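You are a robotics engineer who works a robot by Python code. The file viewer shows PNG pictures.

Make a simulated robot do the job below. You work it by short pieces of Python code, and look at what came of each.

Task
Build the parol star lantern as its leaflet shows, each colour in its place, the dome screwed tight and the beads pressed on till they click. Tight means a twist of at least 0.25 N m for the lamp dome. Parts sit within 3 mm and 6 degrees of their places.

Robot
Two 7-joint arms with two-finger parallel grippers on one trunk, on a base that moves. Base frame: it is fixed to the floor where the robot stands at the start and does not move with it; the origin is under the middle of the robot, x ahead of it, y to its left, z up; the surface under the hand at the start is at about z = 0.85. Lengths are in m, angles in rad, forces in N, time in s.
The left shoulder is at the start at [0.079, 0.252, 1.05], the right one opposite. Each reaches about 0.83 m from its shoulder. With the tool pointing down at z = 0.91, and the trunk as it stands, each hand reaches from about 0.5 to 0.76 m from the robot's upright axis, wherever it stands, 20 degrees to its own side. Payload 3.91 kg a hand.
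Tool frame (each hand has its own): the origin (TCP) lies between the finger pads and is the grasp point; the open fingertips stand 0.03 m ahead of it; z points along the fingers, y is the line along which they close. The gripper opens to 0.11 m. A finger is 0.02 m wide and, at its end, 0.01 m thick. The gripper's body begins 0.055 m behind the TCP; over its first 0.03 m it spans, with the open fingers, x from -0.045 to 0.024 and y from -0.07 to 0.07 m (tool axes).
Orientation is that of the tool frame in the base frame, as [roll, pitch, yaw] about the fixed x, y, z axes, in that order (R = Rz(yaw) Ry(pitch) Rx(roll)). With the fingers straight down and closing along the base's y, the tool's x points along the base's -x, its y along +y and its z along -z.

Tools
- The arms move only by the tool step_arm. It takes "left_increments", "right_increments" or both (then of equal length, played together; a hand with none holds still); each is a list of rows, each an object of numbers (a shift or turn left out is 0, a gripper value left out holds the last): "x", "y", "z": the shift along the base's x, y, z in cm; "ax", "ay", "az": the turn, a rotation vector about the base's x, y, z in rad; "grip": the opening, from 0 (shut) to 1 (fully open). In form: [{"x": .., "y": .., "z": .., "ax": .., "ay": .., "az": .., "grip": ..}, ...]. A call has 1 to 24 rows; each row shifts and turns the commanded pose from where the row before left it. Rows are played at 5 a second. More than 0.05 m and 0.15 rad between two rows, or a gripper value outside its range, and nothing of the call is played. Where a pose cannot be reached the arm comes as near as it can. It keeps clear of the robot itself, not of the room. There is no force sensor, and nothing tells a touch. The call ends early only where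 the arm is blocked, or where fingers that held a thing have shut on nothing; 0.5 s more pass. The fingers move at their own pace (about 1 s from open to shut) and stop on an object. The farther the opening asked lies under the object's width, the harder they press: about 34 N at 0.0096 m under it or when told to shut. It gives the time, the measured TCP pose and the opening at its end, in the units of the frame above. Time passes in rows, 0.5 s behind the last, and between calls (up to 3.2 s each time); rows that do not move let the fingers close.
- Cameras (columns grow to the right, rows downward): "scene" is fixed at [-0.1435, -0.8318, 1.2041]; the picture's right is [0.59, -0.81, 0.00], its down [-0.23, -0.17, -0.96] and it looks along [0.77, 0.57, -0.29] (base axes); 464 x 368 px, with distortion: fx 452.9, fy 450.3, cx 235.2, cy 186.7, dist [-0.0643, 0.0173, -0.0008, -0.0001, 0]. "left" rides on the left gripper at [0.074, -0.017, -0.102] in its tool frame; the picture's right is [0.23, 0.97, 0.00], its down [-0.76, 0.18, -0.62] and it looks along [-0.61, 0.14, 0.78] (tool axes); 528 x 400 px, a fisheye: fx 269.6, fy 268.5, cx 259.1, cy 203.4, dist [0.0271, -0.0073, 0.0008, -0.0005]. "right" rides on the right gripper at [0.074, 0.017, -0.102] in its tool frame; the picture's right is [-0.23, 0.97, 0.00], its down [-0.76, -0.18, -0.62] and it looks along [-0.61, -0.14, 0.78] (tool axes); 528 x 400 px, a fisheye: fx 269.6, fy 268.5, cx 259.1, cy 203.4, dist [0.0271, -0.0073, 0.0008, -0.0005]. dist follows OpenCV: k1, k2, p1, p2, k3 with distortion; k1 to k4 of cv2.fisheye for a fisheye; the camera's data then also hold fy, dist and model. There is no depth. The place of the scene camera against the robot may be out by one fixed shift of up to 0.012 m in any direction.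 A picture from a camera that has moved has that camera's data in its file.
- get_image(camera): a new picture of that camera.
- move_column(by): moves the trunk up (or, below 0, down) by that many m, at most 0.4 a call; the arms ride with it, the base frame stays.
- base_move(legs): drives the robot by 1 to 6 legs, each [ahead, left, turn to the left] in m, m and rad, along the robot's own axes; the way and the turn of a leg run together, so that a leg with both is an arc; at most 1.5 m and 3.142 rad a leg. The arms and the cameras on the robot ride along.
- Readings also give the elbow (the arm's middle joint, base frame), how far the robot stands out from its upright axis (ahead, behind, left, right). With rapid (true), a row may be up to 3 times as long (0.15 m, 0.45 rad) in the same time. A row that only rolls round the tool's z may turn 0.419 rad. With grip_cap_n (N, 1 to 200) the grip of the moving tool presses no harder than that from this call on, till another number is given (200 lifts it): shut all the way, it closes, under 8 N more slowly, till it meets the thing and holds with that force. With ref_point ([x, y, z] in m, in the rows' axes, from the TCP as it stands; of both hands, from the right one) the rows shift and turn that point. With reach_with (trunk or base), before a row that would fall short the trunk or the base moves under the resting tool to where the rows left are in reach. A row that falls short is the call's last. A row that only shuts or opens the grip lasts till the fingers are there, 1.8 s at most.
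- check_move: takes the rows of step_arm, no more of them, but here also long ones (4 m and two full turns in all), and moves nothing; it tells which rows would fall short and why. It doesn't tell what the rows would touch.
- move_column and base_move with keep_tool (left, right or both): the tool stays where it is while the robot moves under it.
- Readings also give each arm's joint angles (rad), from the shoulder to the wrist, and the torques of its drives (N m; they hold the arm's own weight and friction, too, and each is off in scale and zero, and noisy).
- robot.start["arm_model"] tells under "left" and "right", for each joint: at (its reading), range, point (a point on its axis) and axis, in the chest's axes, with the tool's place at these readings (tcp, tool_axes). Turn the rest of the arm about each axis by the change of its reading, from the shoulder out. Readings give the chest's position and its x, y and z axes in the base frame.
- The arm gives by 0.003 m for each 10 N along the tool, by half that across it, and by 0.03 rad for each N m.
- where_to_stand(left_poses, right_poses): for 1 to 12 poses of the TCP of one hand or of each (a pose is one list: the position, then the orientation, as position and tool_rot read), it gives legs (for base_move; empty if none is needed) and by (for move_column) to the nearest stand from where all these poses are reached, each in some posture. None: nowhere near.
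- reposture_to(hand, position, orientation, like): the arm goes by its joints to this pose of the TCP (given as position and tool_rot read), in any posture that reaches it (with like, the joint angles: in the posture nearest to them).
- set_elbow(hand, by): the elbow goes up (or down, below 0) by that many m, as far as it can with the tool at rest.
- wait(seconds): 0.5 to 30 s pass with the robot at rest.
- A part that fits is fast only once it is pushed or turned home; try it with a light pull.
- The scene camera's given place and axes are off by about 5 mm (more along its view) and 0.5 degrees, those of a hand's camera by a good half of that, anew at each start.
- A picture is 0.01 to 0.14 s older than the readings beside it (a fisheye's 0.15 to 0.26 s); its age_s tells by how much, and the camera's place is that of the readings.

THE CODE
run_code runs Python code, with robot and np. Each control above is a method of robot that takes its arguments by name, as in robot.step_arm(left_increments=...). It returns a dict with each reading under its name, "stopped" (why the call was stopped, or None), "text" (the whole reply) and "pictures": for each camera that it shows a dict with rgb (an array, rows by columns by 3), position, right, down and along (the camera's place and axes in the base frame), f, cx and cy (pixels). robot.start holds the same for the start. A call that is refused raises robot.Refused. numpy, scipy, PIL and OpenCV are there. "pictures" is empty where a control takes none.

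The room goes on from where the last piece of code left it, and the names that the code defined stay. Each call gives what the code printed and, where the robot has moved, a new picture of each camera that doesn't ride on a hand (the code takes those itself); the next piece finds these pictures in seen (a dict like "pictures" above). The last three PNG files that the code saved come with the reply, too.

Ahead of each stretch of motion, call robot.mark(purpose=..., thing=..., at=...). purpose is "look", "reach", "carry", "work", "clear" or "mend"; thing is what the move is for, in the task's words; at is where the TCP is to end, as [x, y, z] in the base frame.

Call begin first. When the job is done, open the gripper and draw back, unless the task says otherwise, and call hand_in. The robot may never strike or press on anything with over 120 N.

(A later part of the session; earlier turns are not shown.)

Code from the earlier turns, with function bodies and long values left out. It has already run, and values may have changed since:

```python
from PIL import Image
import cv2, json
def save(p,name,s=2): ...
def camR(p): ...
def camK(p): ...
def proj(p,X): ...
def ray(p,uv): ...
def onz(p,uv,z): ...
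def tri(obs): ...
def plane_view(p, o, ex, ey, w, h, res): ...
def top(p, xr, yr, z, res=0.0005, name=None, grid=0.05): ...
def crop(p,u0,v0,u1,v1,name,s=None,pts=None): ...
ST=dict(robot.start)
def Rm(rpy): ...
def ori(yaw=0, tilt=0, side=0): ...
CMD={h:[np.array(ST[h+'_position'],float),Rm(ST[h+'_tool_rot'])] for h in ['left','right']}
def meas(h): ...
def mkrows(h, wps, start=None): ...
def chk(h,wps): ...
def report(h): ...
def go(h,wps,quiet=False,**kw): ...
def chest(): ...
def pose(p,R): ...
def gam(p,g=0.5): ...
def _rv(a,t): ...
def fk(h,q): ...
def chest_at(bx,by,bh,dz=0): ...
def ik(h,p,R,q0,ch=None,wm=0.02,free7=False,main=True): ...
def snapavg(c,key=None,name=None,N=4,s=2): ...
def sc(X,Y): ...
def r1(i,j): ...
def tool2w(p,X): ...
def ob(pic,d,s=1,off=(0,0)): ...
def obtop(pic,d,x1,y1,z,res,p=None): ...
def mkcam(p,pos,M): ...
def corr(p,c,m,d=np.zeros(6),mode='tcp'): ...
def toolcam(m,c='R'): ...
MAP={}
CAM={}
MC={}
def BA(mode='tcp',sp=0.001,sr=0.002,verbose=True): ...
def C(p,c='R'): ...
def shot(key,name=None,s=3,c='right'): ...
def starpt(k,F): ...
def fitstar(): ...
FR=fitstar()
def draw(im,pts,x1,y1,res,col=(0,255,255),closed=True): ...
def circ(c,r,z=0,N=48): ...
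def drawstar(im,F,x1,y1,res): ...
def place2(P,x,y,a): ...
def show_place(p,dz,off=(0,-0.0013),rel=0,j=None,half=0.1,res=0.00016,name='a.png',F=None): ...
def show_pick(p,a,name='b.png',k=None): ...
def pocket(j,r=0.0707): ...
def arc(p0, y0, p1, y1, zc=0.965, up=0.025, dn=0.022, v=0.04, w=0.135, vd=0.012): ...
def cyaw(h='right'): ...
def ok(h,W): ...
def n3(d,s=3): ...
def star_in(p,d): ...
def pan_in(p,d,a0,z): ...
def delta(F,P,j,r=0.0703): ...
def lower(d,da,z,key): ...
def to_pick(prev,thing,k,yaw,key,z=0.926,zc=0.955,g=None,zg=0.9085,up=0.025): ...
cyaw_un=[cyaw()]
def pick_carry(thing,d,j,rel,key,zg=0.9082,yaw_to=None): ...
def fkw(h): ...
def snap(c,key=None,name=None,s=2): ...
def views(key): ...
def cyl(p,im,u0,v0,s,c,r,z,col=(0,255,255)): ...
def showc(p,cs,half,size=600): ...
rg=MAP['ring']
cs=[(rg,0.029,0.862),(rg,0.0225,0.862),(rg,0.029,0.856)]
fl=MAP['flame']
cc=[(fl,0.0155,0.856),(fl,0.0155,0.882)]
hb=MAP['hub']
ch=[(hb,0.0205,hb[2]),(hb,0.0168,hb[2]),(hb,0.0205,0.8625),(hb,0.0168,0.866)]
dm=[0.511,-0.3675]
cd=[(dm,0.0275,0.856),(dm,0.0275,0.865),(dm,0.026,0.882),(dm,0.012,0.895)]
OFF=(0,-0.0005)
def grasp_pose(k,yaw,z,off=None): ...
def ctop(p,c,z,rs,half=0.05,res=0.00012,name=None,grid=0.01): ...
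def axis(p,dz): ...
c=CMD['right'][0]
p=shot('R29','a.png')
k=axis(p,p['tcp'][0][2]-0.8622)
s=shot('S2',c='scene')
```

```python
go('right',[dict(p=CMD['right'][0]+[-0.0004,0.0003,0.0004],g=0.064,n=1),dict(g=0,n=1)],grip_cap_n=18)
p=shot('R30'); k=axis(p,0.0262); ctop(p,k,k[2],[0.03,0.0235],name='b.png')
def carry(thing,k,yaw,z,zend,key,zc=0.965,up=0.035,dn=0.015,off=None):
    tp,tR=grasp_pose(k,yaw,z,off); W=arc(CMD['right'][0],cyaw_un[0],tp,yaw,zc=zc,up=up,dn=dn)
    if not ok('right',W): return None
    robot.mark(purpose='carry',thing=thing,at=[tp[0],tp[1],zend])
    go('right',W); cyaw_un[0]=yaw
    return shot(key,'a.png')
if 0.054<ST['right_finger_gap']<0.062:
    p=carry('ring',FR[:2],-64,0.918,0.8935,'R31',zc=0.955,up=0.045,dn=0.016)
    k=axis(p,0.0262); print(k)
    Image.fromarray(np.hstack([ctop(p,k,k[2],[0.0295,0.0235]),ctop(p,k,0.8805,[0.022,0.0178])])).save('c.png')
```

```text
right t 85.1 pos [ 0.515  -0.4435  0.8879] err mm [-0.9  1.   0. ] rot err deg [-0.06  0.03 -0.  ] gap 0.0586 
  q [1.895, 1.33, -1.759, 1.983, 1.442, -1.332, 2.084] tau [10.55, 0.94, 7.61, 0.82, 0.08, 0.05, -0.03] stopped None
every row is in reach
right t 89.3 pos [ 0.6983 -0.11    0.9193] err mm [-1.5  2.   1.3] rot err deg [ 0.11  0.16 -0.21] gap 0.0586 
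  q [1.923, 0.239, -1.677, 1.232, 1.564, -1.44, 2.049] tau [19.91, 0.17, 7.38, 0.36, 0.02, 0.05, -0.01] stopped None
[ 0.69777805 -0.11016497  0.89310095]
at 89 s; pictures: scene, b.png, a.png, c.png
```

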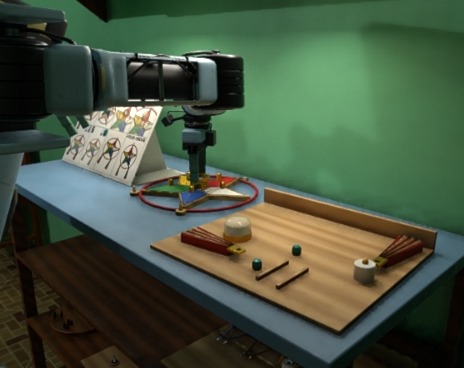

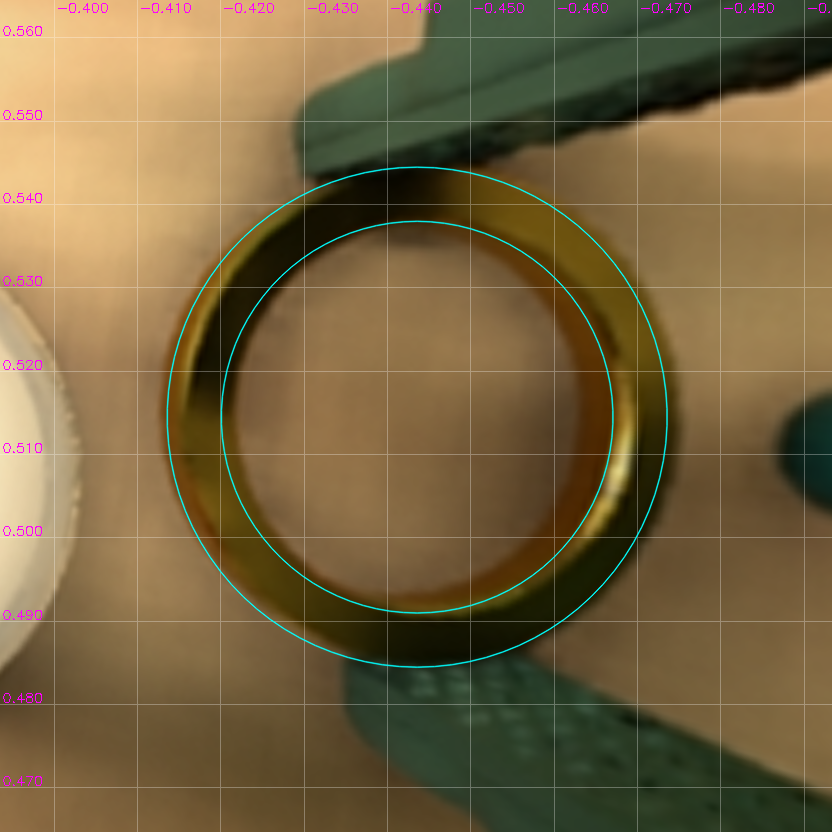

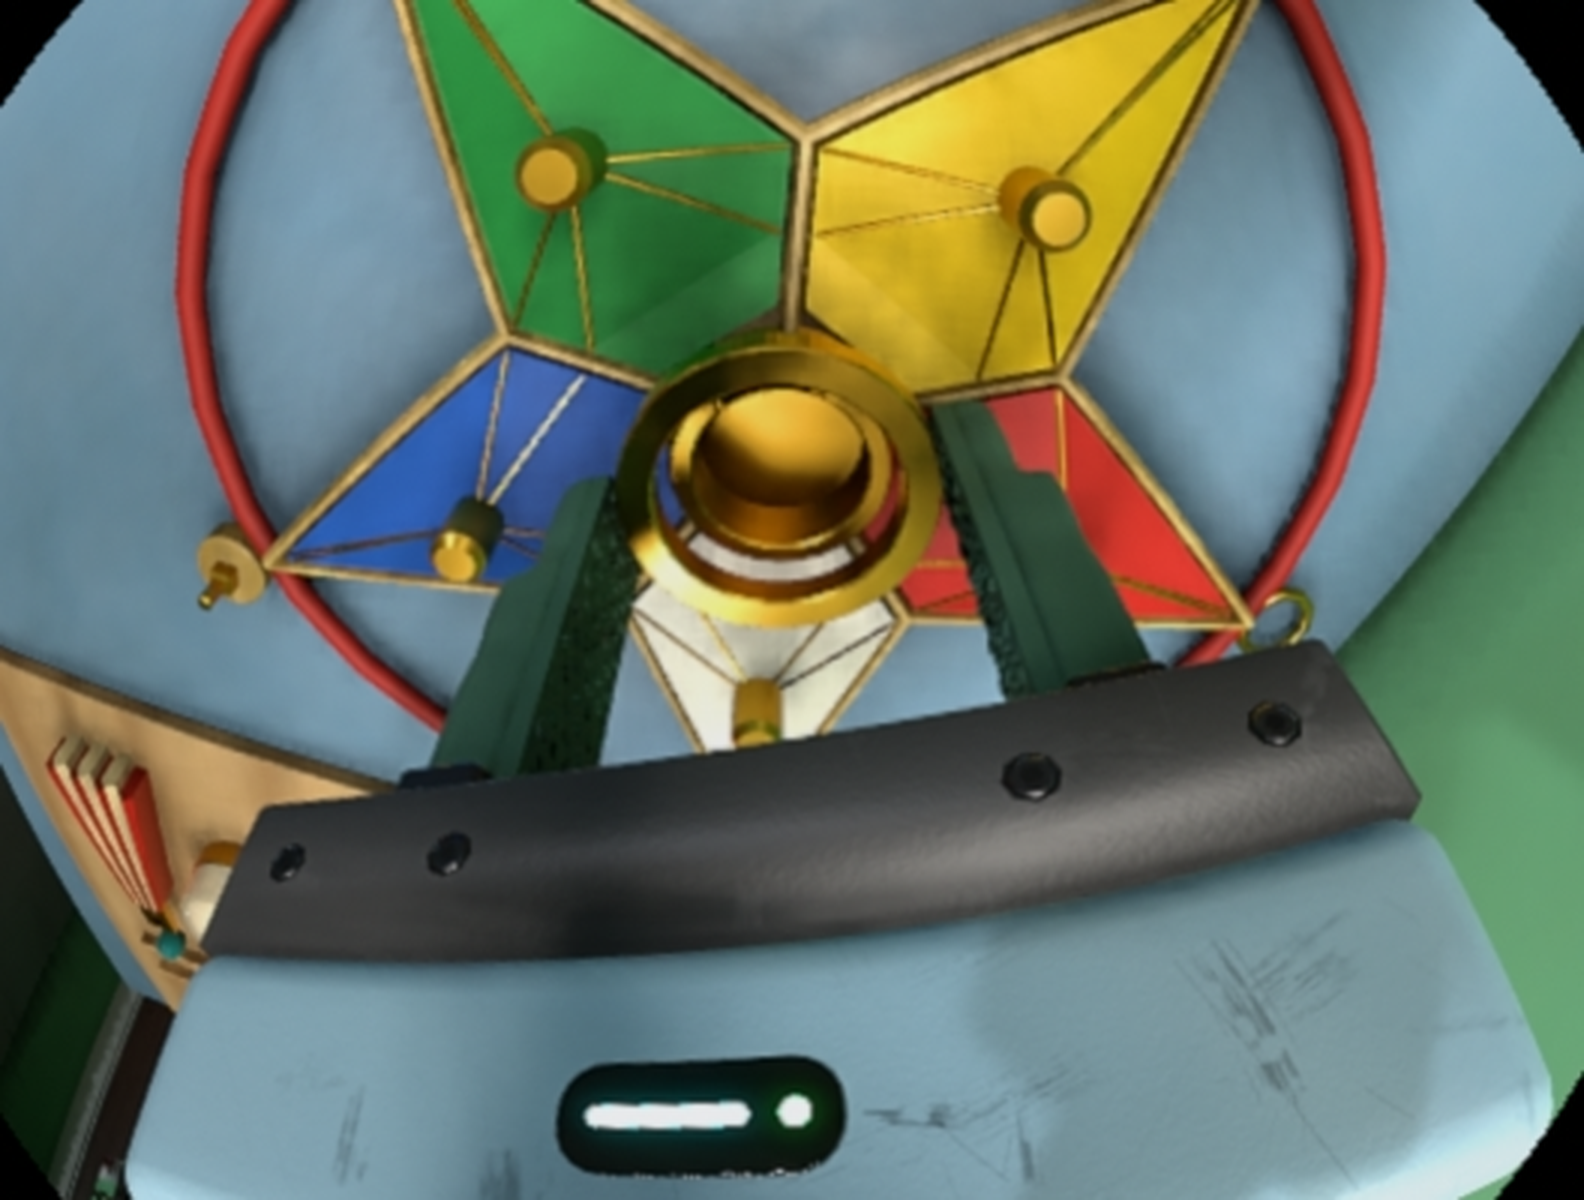

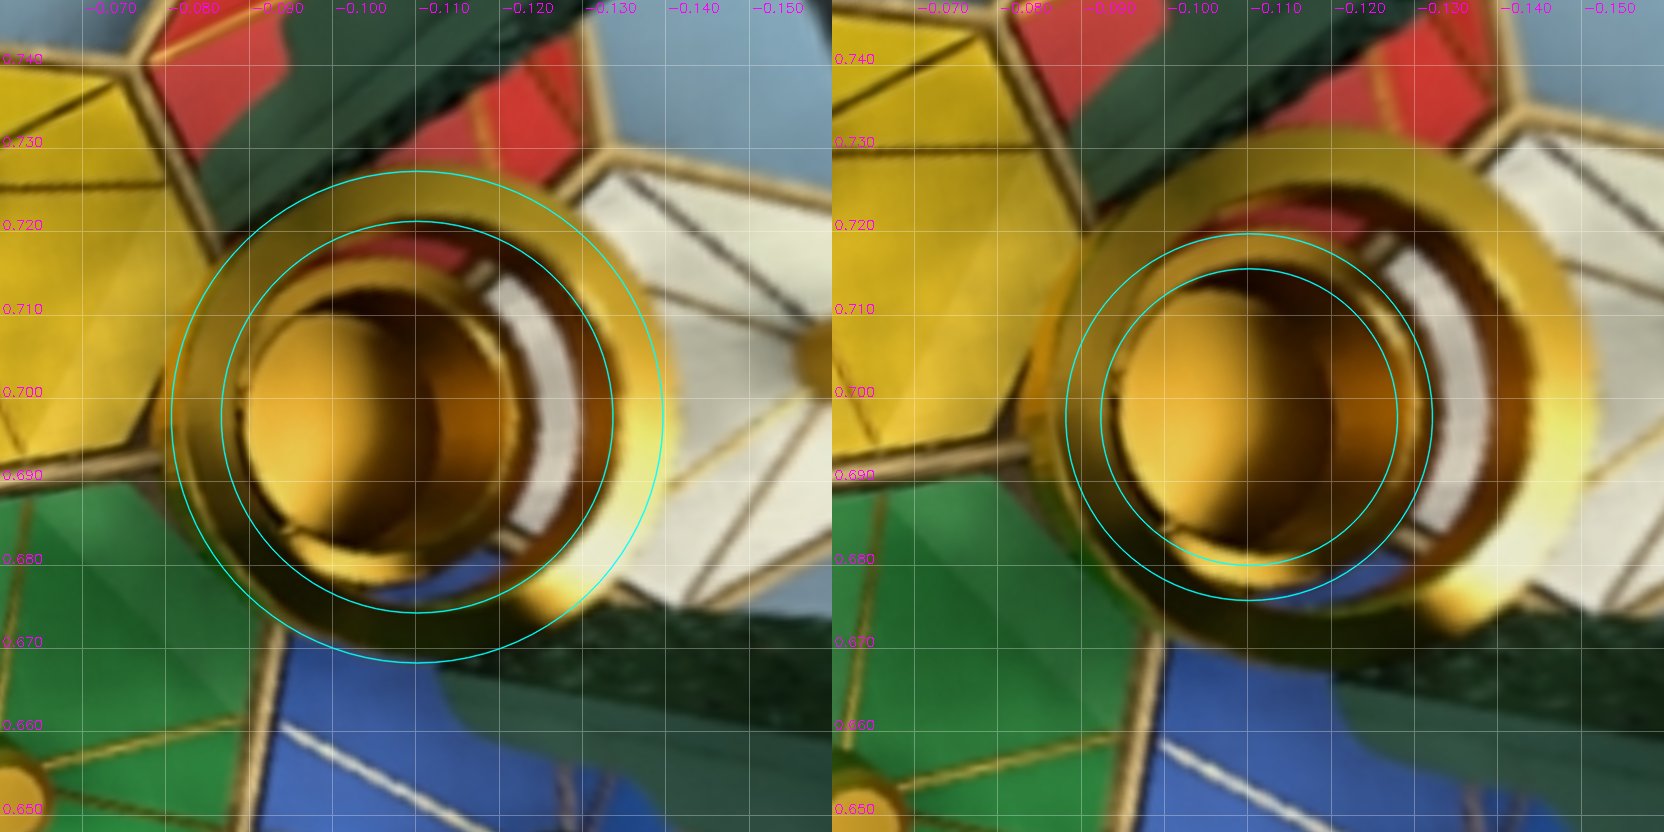

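```python
p=CAM['R31']; sd=dict(i_yg=(806,132),i_gb=(504,335),i_ry=(1066,377),i_wr=(903,620),t_b=(266,565),t_r=(1252,627)); F=star_in(p,n3(sd)); ob('R31',sd,3); ob('R31',dict(p2=(205,603)),3)
d=F[:2]-(axis(p,0.026)[:2]+[0.0001,-0.0016]); print(d); d=(d+[0.0009,0.001])/2
c=CMD['right'][0]
go('right',[dict(p=[c[0]+d[0],c[1]+d[1],0.915],n=1),dict(p=[c[0]+d[0],c[1]+d[1],0.906],v=0.003)])
p=shot('R32'); crop(p,170,80,350,240,'a.png')
l=shot('L2',c='left'); a=crop(l,150,130,280,220,None,s=7)
s=shot('S2',c='scene'); b=crop(s,130,155,260,220,None,s=7); Image.fromarray(np.vstack([a[::-1,::-1],b])).save('c.png')
```

```text
star [ 0.6988 -0.1118 -9.9594  0.8624] [ 0.4  0.9 -0.4 -0.1 -0.6 -0.3  1.7  0.1 -1.  -0.1 -0.5 -0.5 -0. ]
[ 9.15260831e-04 -6.89151397e-05]
right t 90.4 pos [ 0.6993 -0.1108  0.9078] err mm [-1.5  0.7  1.8] rot err deg [ 0.11  0.16 -0.21] gap 0.0586 
  q [1.918, 0.232, -1.709, 1.218, 1.573, -1.408, 2.042] tau [19.98, -1.24, 7.38, -0.2, 0.08, 0.12, -0.02] stopped None
at 90 s; pictures: scene, a.png, c.png
```

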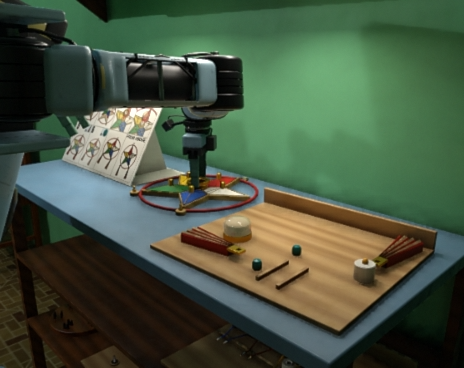

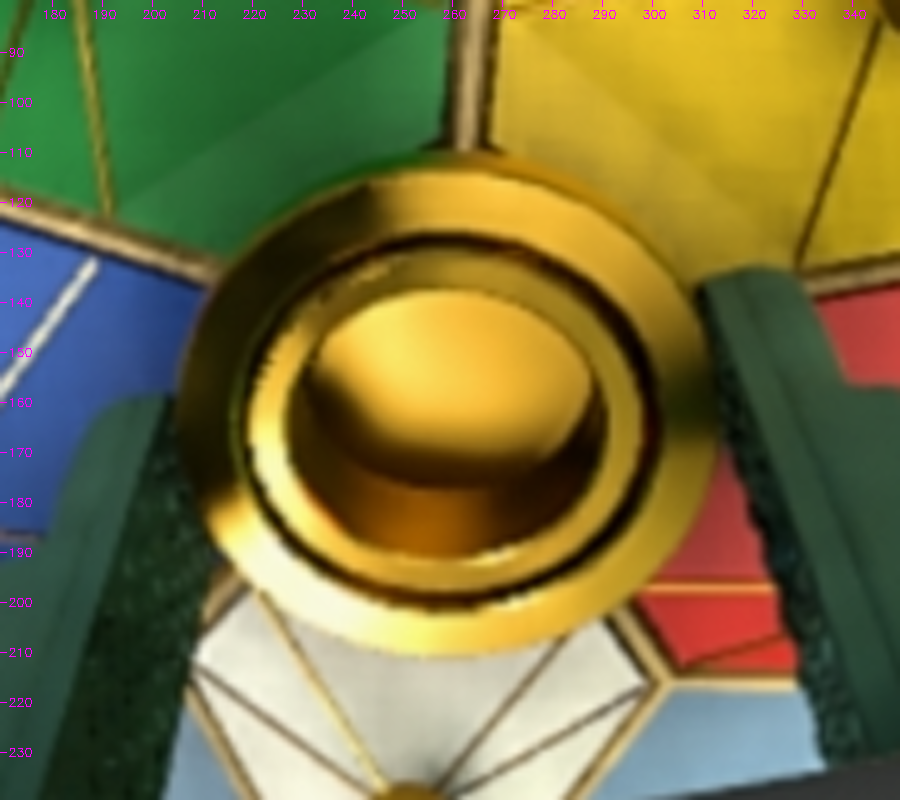

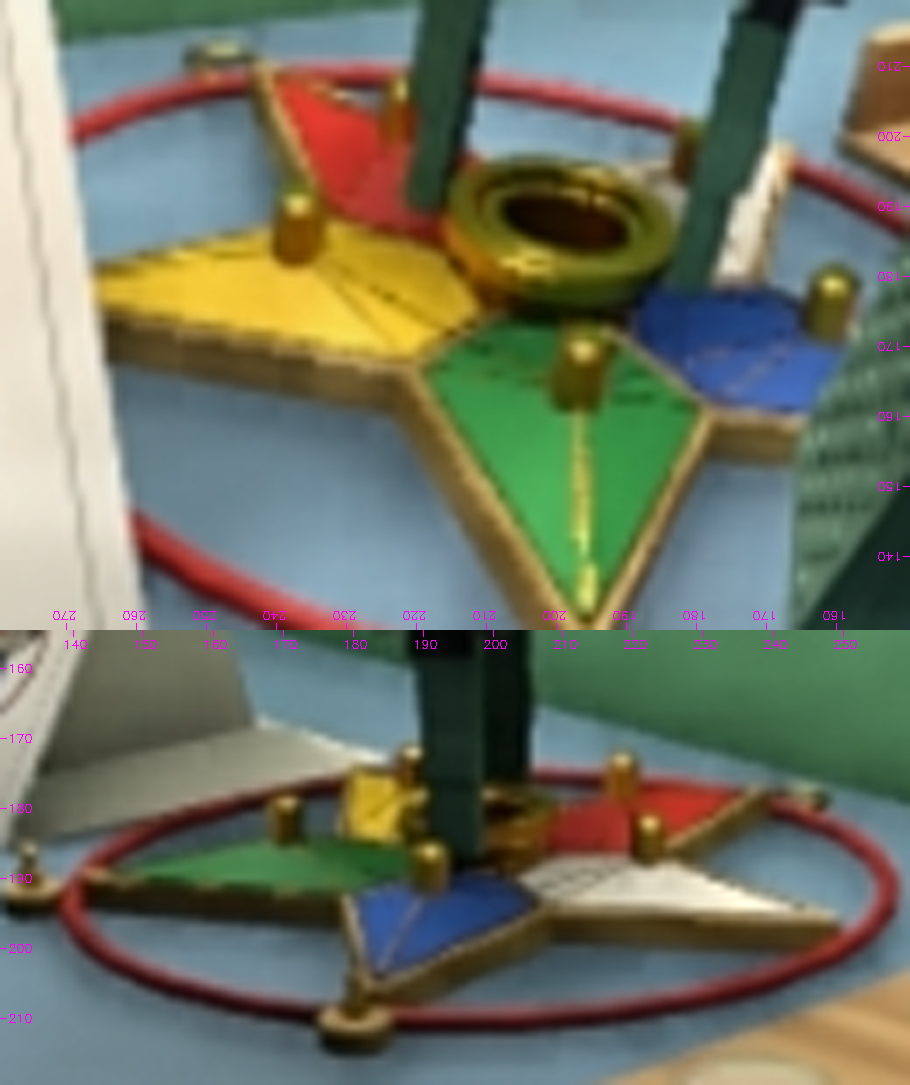

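```python
c=CMD['right'][0]
go('right',[dict(p=[c[0],c[1],0.8935],v=0.0045)])
robot.mark(purpose='clear',thing='ring',at=[c[0],c[1],0.93])
go('right',[dict(g=0.066,n=1)])
def views2(key,c=(170,80,350,240)):
    p=shot(key); crop(p,*c,'b.png')
    l=shot('L2',c='left'); a=crop(l,150,130,280,220,None,s=7)
    s=shot('S2',c='scene'); b=crop(s,130,155,260,220,None,s=7); Image.fromarray(np.vstack([a[::-1,::-1],b])).save('c.png')
views2('R33')
```

```text
right t 91.3 pos [ 0.6993 -0.1111  0.8967] err mm [-1.5  0.4  3.2] rot err deg [-0.04  0.47 -0.26] gap 0.0586 
  q [1.899, 0.223, -1.712, 1.197, 1.562, -1.4, 2.033] tau [18.11, -1.11, 6.24, -0.19, -0.14, 0.51, -0.01] stopped None
right t 92.0 pos [ 0.6998 -0.1122  0.8967] err mm [-1.  -0.7  3.2] rot err deg [-0.17 -0.18 -0.43] gap 0.065 
  q [1.901, 0.225, -1.714, 1.208, 1.553, -1.396, 2.044] tau [16.19, -1.34, 5.61, 1.01, 0.52, 0.27, 0.05] stopped None
at 92 s; pictures: scene, b.png, c.png
```

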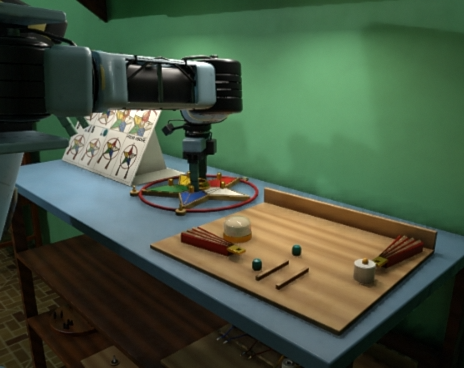

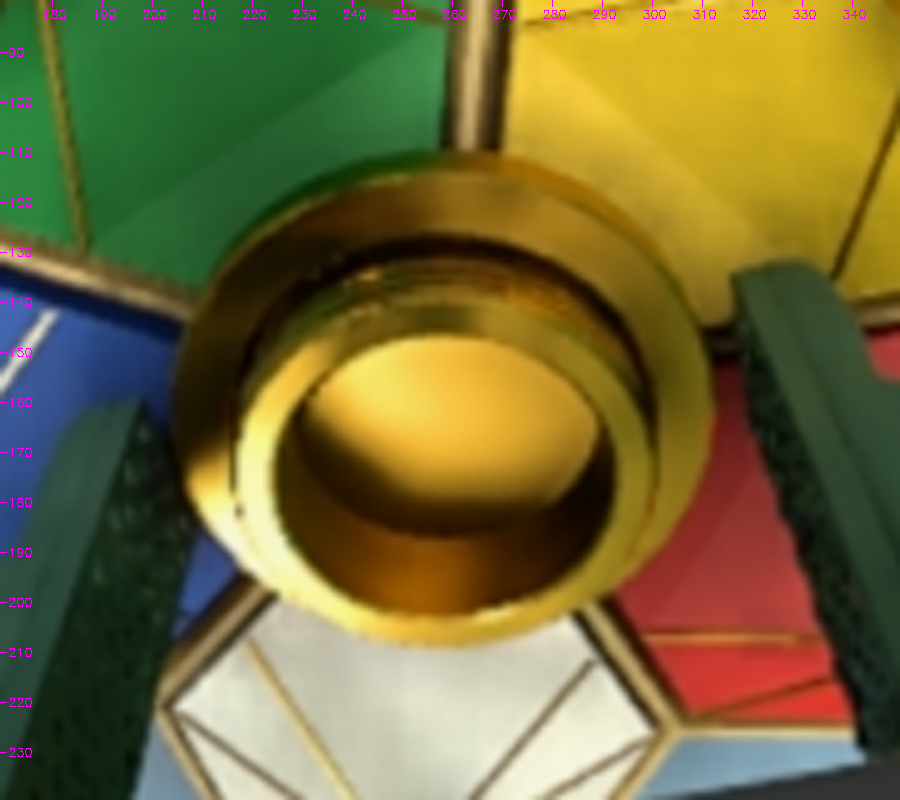

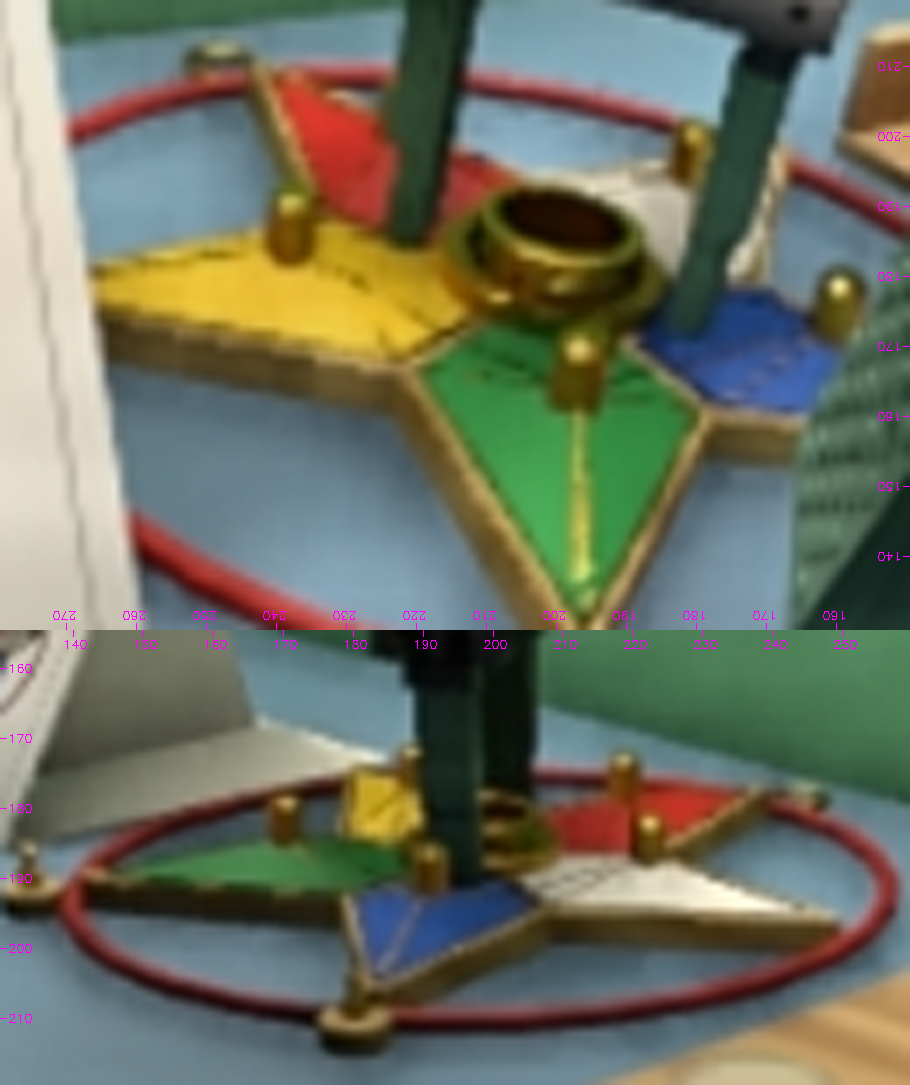

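```python
p=CAM['R33']
a=onz(p,[(258,203.2),(258,146.3),(224,174),(292.5,172)],0.8805); print(a, a.mean(0))
for z in [0.860,0.863,0.866]: print(z,onz(p,(259,187),z))
p=to_pick('ring','LED light',MAP['flame'],-7,'R34',z=0.924,zc=0.96,g=0.052,zg=0.904,up=0.036)
k=axis(p,p['tcp'][0][2]-0.882); print(k); ctop(p,k,0.882,[0.016],name='b.png',half=0.035,res=0.0001)
s=shot('S2',c='scene'); l=shot('L2',c='left'); Image.fromarray(np.vstack([crop(l,150,130,280,220,None,s=7)[::-1,::-1],crop(s,130,155,260,220,None,s=7)])).save('c.png')
```

```text
[[ 0.70306343 -0.13112396  0.8805    ]
 [ 0.69565777 -0.09673208  0.8805    ]
 [ 0.68196439 -0.11583979  0.8805    ]
 [ 0.71592381 -0.10730011  0.8805    ]] [ 0.69915235 -0.11274899  0.8805    ]
0.86 [[ 0.7044622  -0.13457039  0.86      ]]
0.863 [[ 0.70399208 -0.13246532  0.863     ]]
0.866 [[ 0.70352196 -0.13036025  0.866     ]]
every row is in reach
right t 96.8 pos [ 0.4936 -0.6245  0.9246] err mm [-1.8  0.6  0.6] rot err deg [ 0.15 -0.02 -0.2 ] gap 0.0514 
  q [1.901, 1.517, -1.658, 1.595, 1.566, -1.408, 0.131] tau [8.72, 0.96, 8.24, 0.0, -0.05, 0.05, -0.01] stopped None
[ 0.4935512  -0.62488648  0.88199885]
at 97 s; pictures: scene, a.png, b.png, c.png
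```

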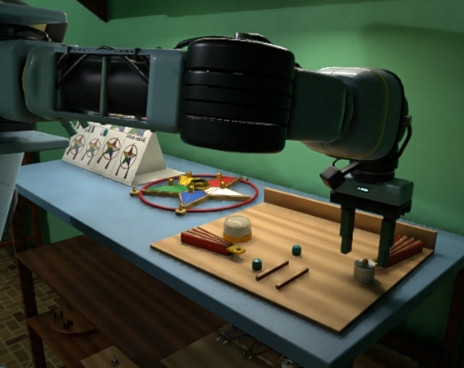

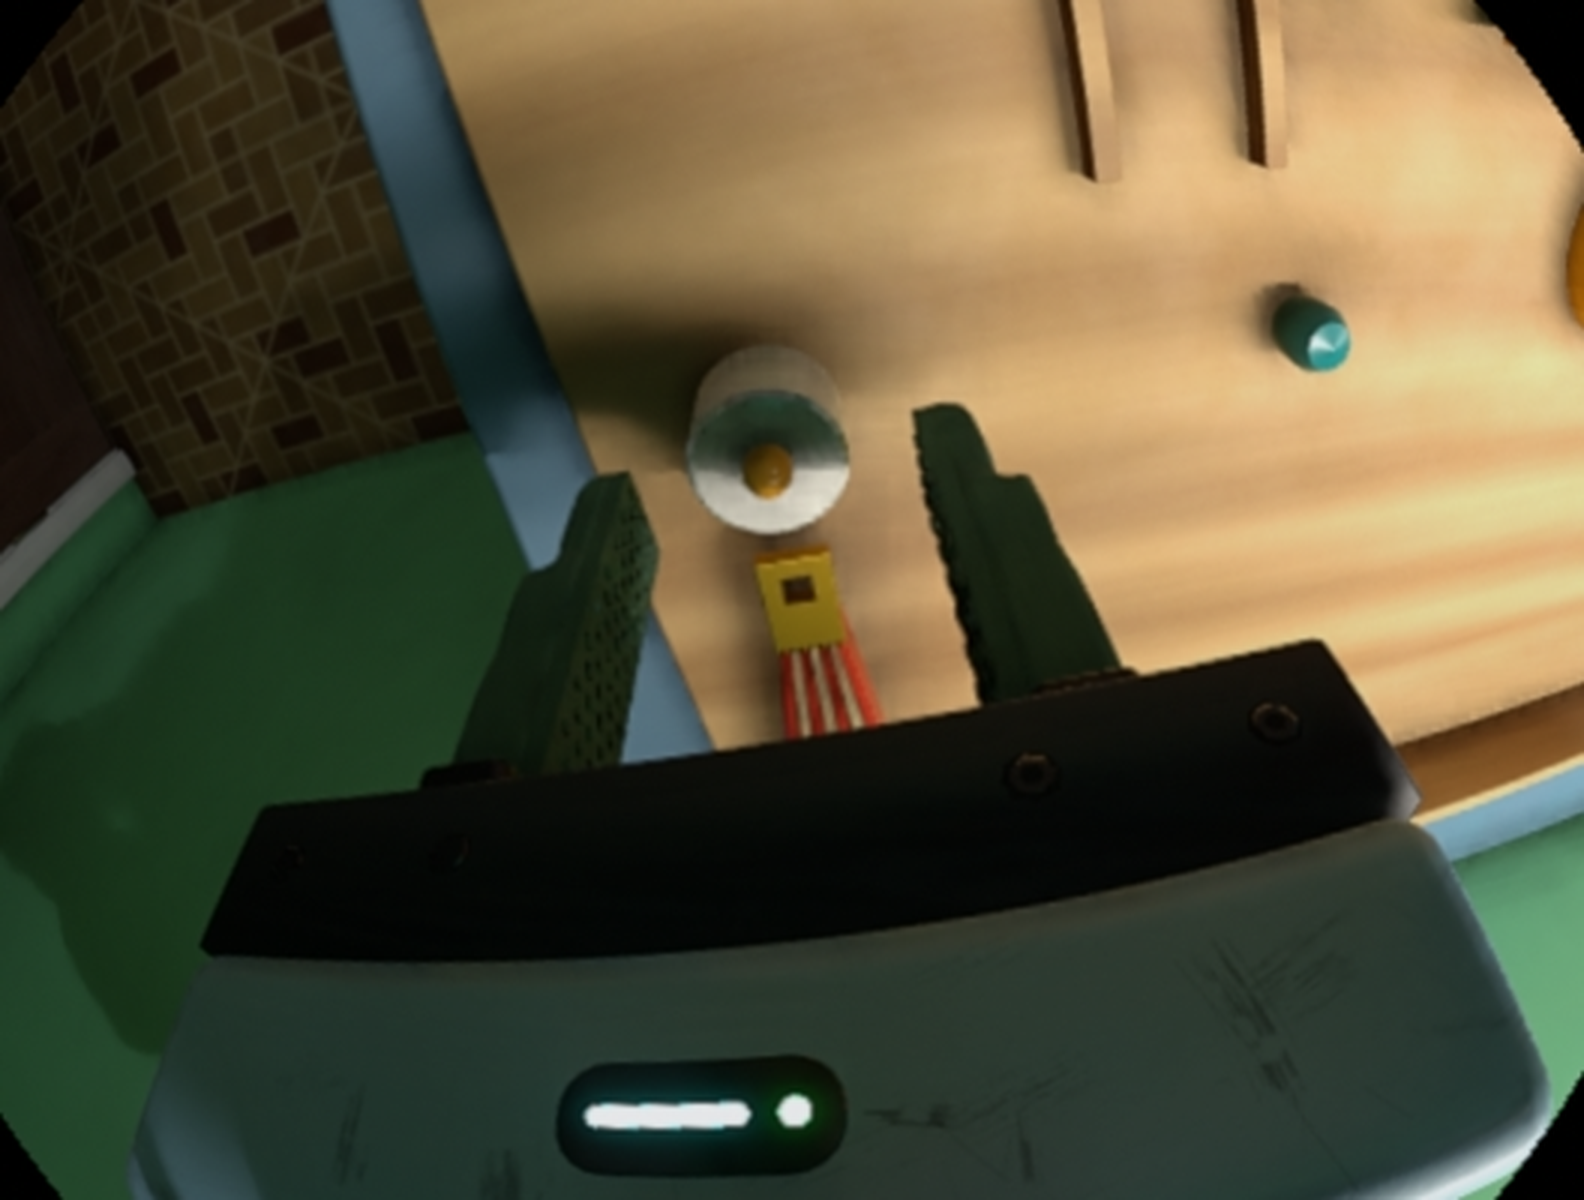

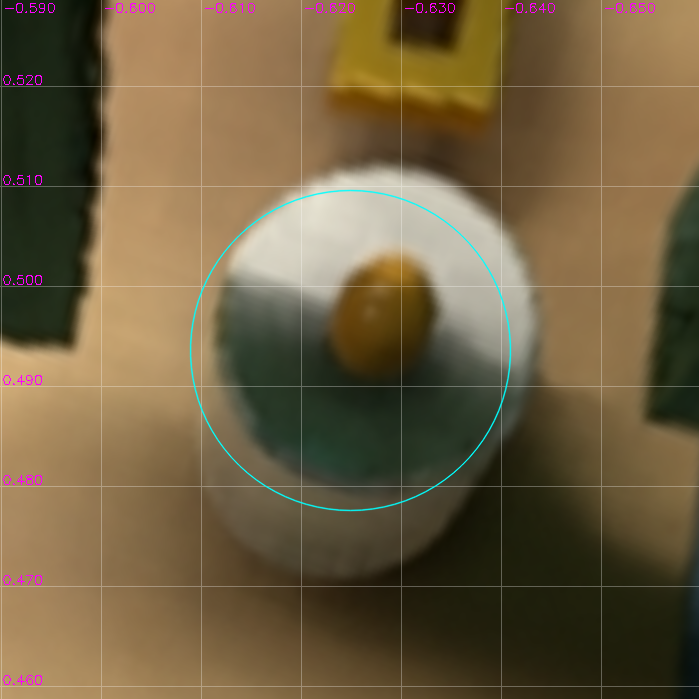

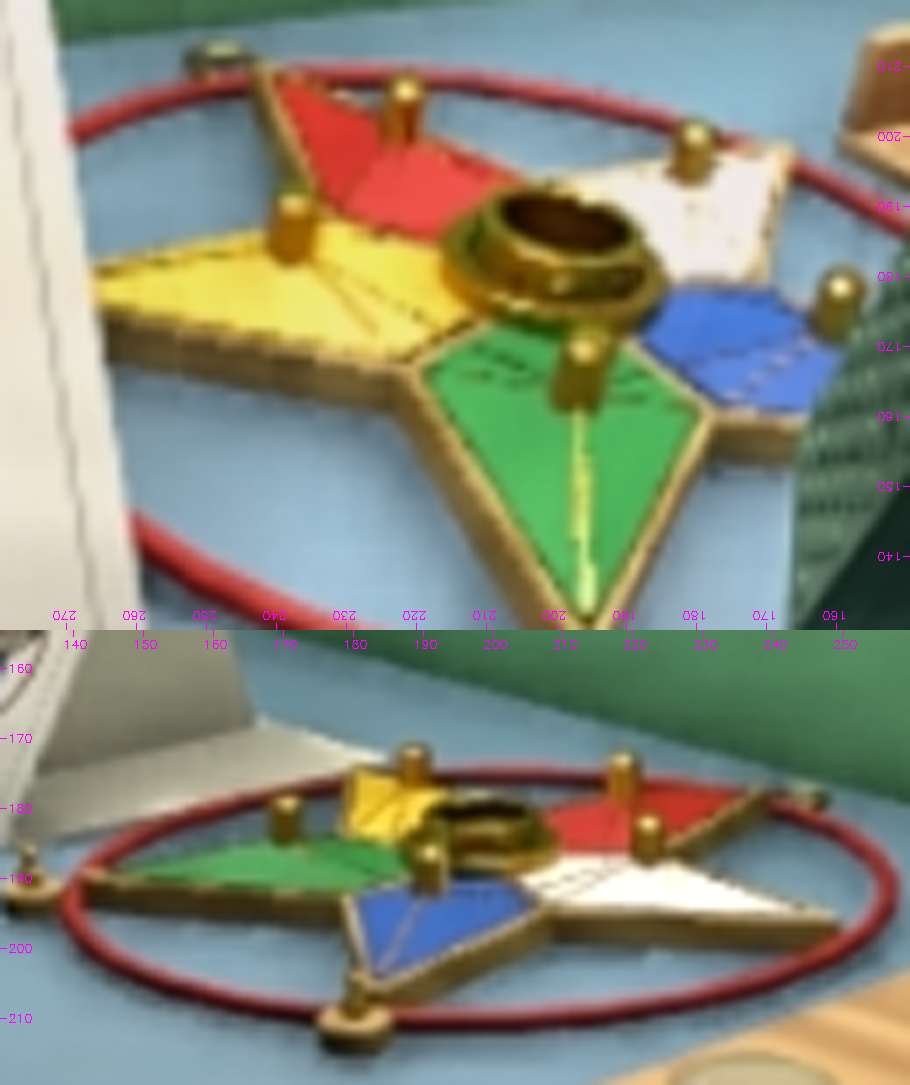

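```python
c=CMD['right'][0]
go('right',[dict(p=[c[0]+0.002,c[1]-0.0023,0.904],v=0.008),dict(g=0,n=1)],grip_cap_n=15)
p=shot('R35'); k=axis(p,0.022); ctop(p,k,k[2],[0.016],name='b.png',half=0.035,res=0.0001)
if 0.028<ST['right_finger_gap']<0.034:
    p=carry('LED light',FR[:2],80,0.934,0.9125,'R36',zc=0.965,up=0.035,dn=0.016)
    k=axis(p,0.022); print(k)
    Image.fromarray(np.hstack([ctop(p,k,k[2],[0.016],half=0.04,res=0.0001),ctop(p,k,0.8805,[0.022,0.0176],half=0.04,res=0.0001)])).save('c.png')
```

```text
right t 99.2 pos [ 0.4962 -0.627   0.9056] err mm [-1.2  0.4  1.6] rot err deg [ 0.15 -0.02 -0.2 ] gap 0.0317 
  q [1.864, 1.501, -1.674, 1.567, 1.566, -1.356, 0.122] tau [8.78, 1.74, 7.93, -0.19, 0.05, 0.03, -0.03] stopped None
every row is in reach
right t 104.3 pos [ 0.6978 -0.1126  0.9349] err mm [-1.1 -0.5  0.9] rot err deg [ 0.05 -0.04 -0.04] gap 0.0317 
  q [1.951, 0.25, -1.672, 1.253, 1.58, -1.459, -0.461] tau [19.88, -0.06, 7.47, -0.13, -0.07, 0.09, 0.01] stopped None
[ 0.69830902 -0.11266776  0.91290031]
at 104 s; pictures: scene, b.png, a.png, c.png
```

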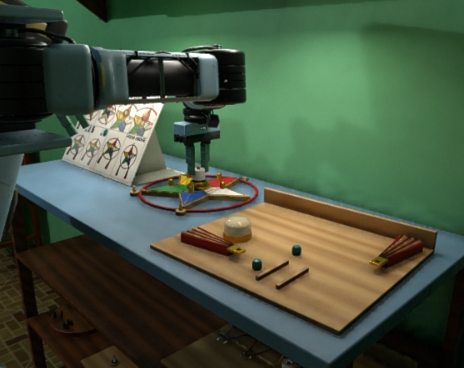

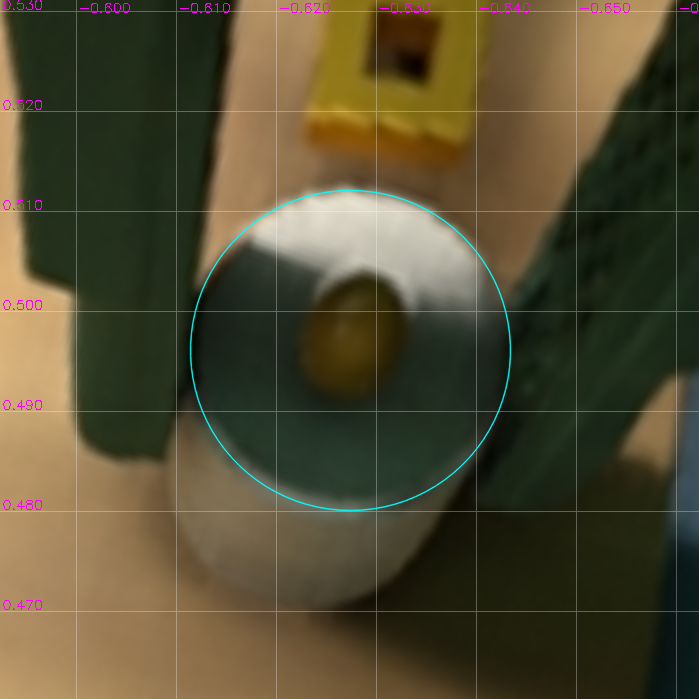

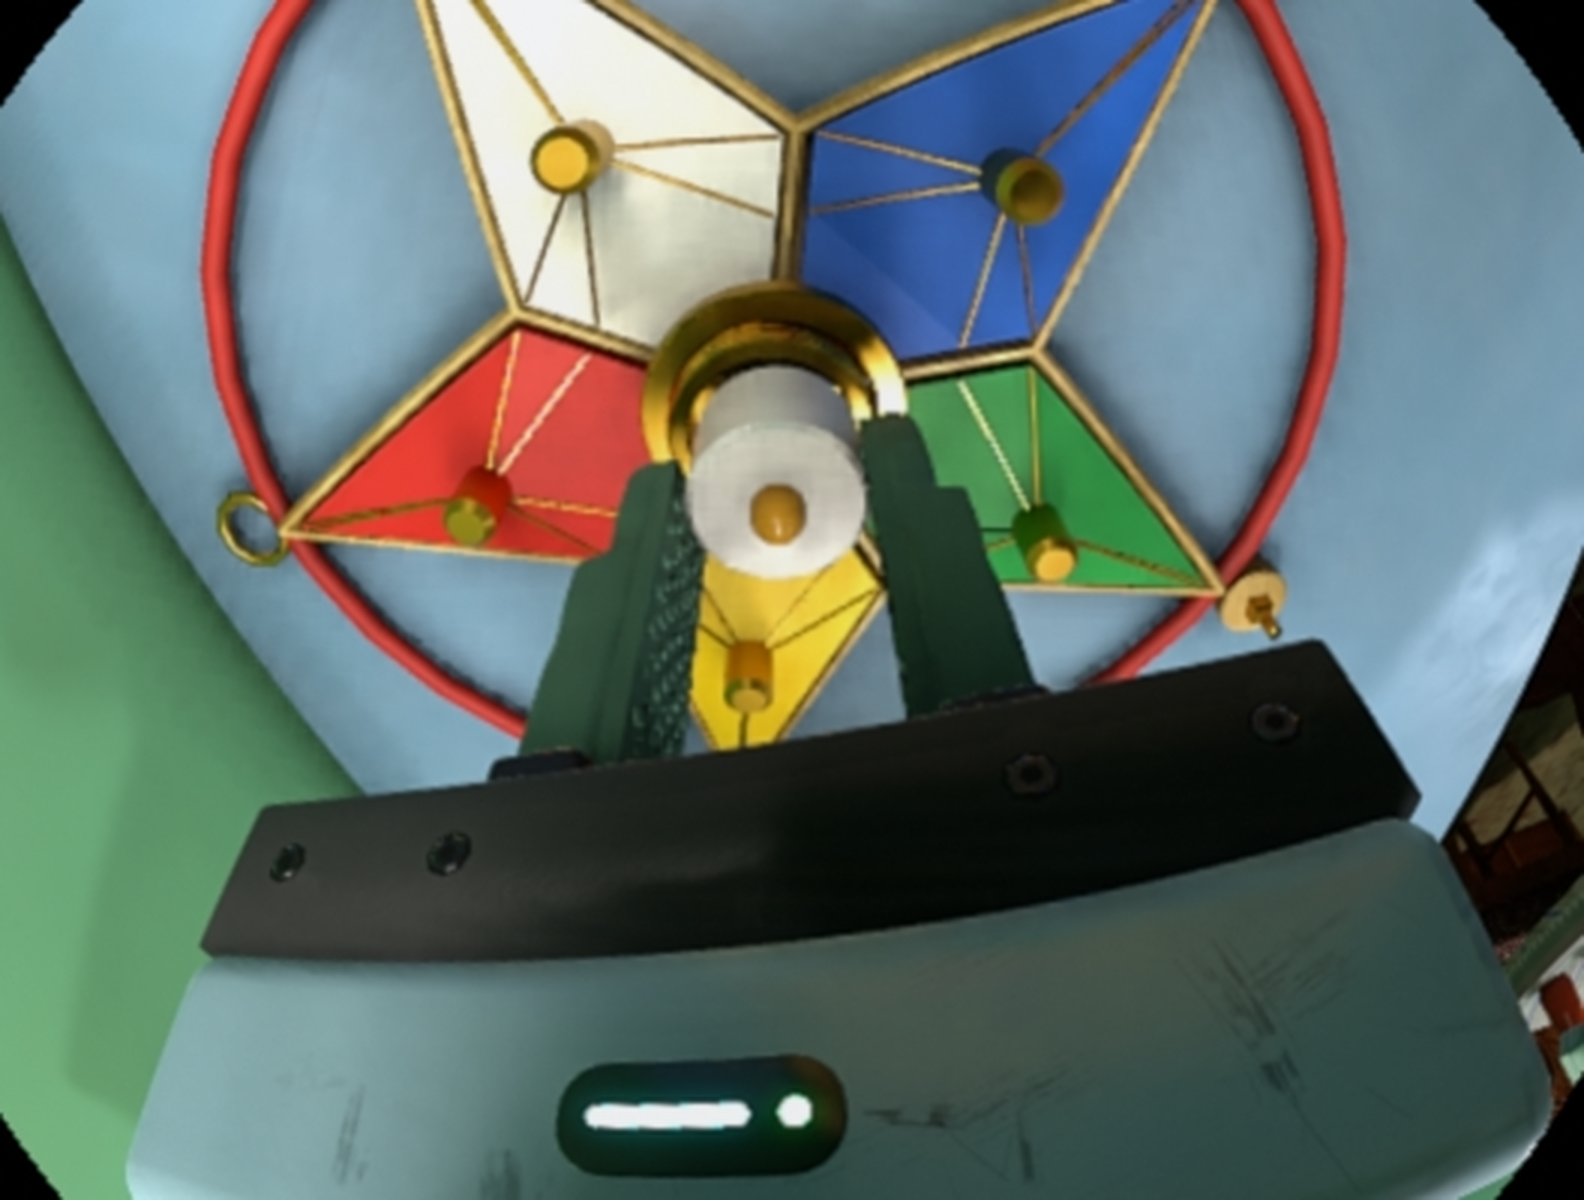

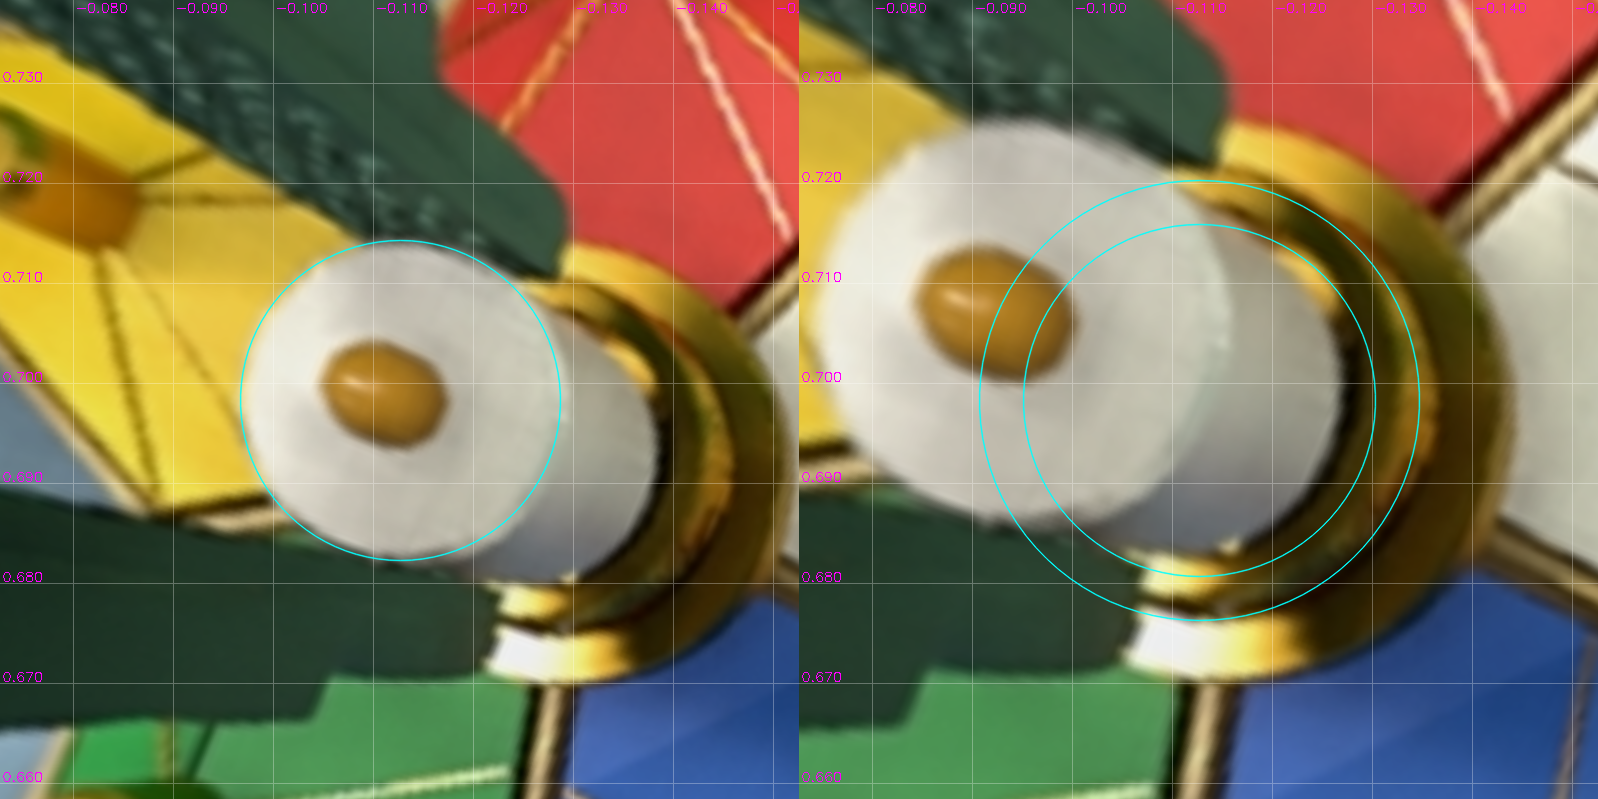

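```python
p=CAM['R36']; sd=dict(i_bw=(794,124),i_wr=(517,314),i_gb=(1039,349),i_yg=(883,588),t_r=(282,534),t_g=(1221,592)); F=star_in(p,n3(sd)); ob('R36',sd,3); ob('R36',dict(p1=(1275,632)),3)
d=F[:2]-(axis(p,0.048)[:2]+[0.0,-0.0005]); print(d)
c=CMD['right'][0]
if np.linalg.norm(d)<0.004:
    go('right',[dict(p=[c[0]+d[0],c[1]+d[1],0.932],n=1),dict(p=[c[0]+d[0],c[1]+d[1],0.923],v=0.003)])
    views2('R37')
```

```text
star [  0.7005  -0.1114 -10.001    0.8628] [ 0.2  1.4 -1.3 -0.7 -1.4  0.6  3.  -1.4 -0.7 -0.5  0.2  0.3  0.2]
[0.00220692 0.00172781]
right t 105.3 pos [ 0.7002 -0.1094  0.9238] err mm [-0.9  1.   0.8] rot err deg [ 0.05 -0.04 -0.04] gap 0.0317 
  q [1.934, 0.236, -1.676, 1.23, 1.567, -1.447, -0.468] tau [20.2, -0.37, 7.45, 0.21, -0.02, 0.08, -0.02] stopped None
at 105 s; pictures: scene, b.png, c.png
```

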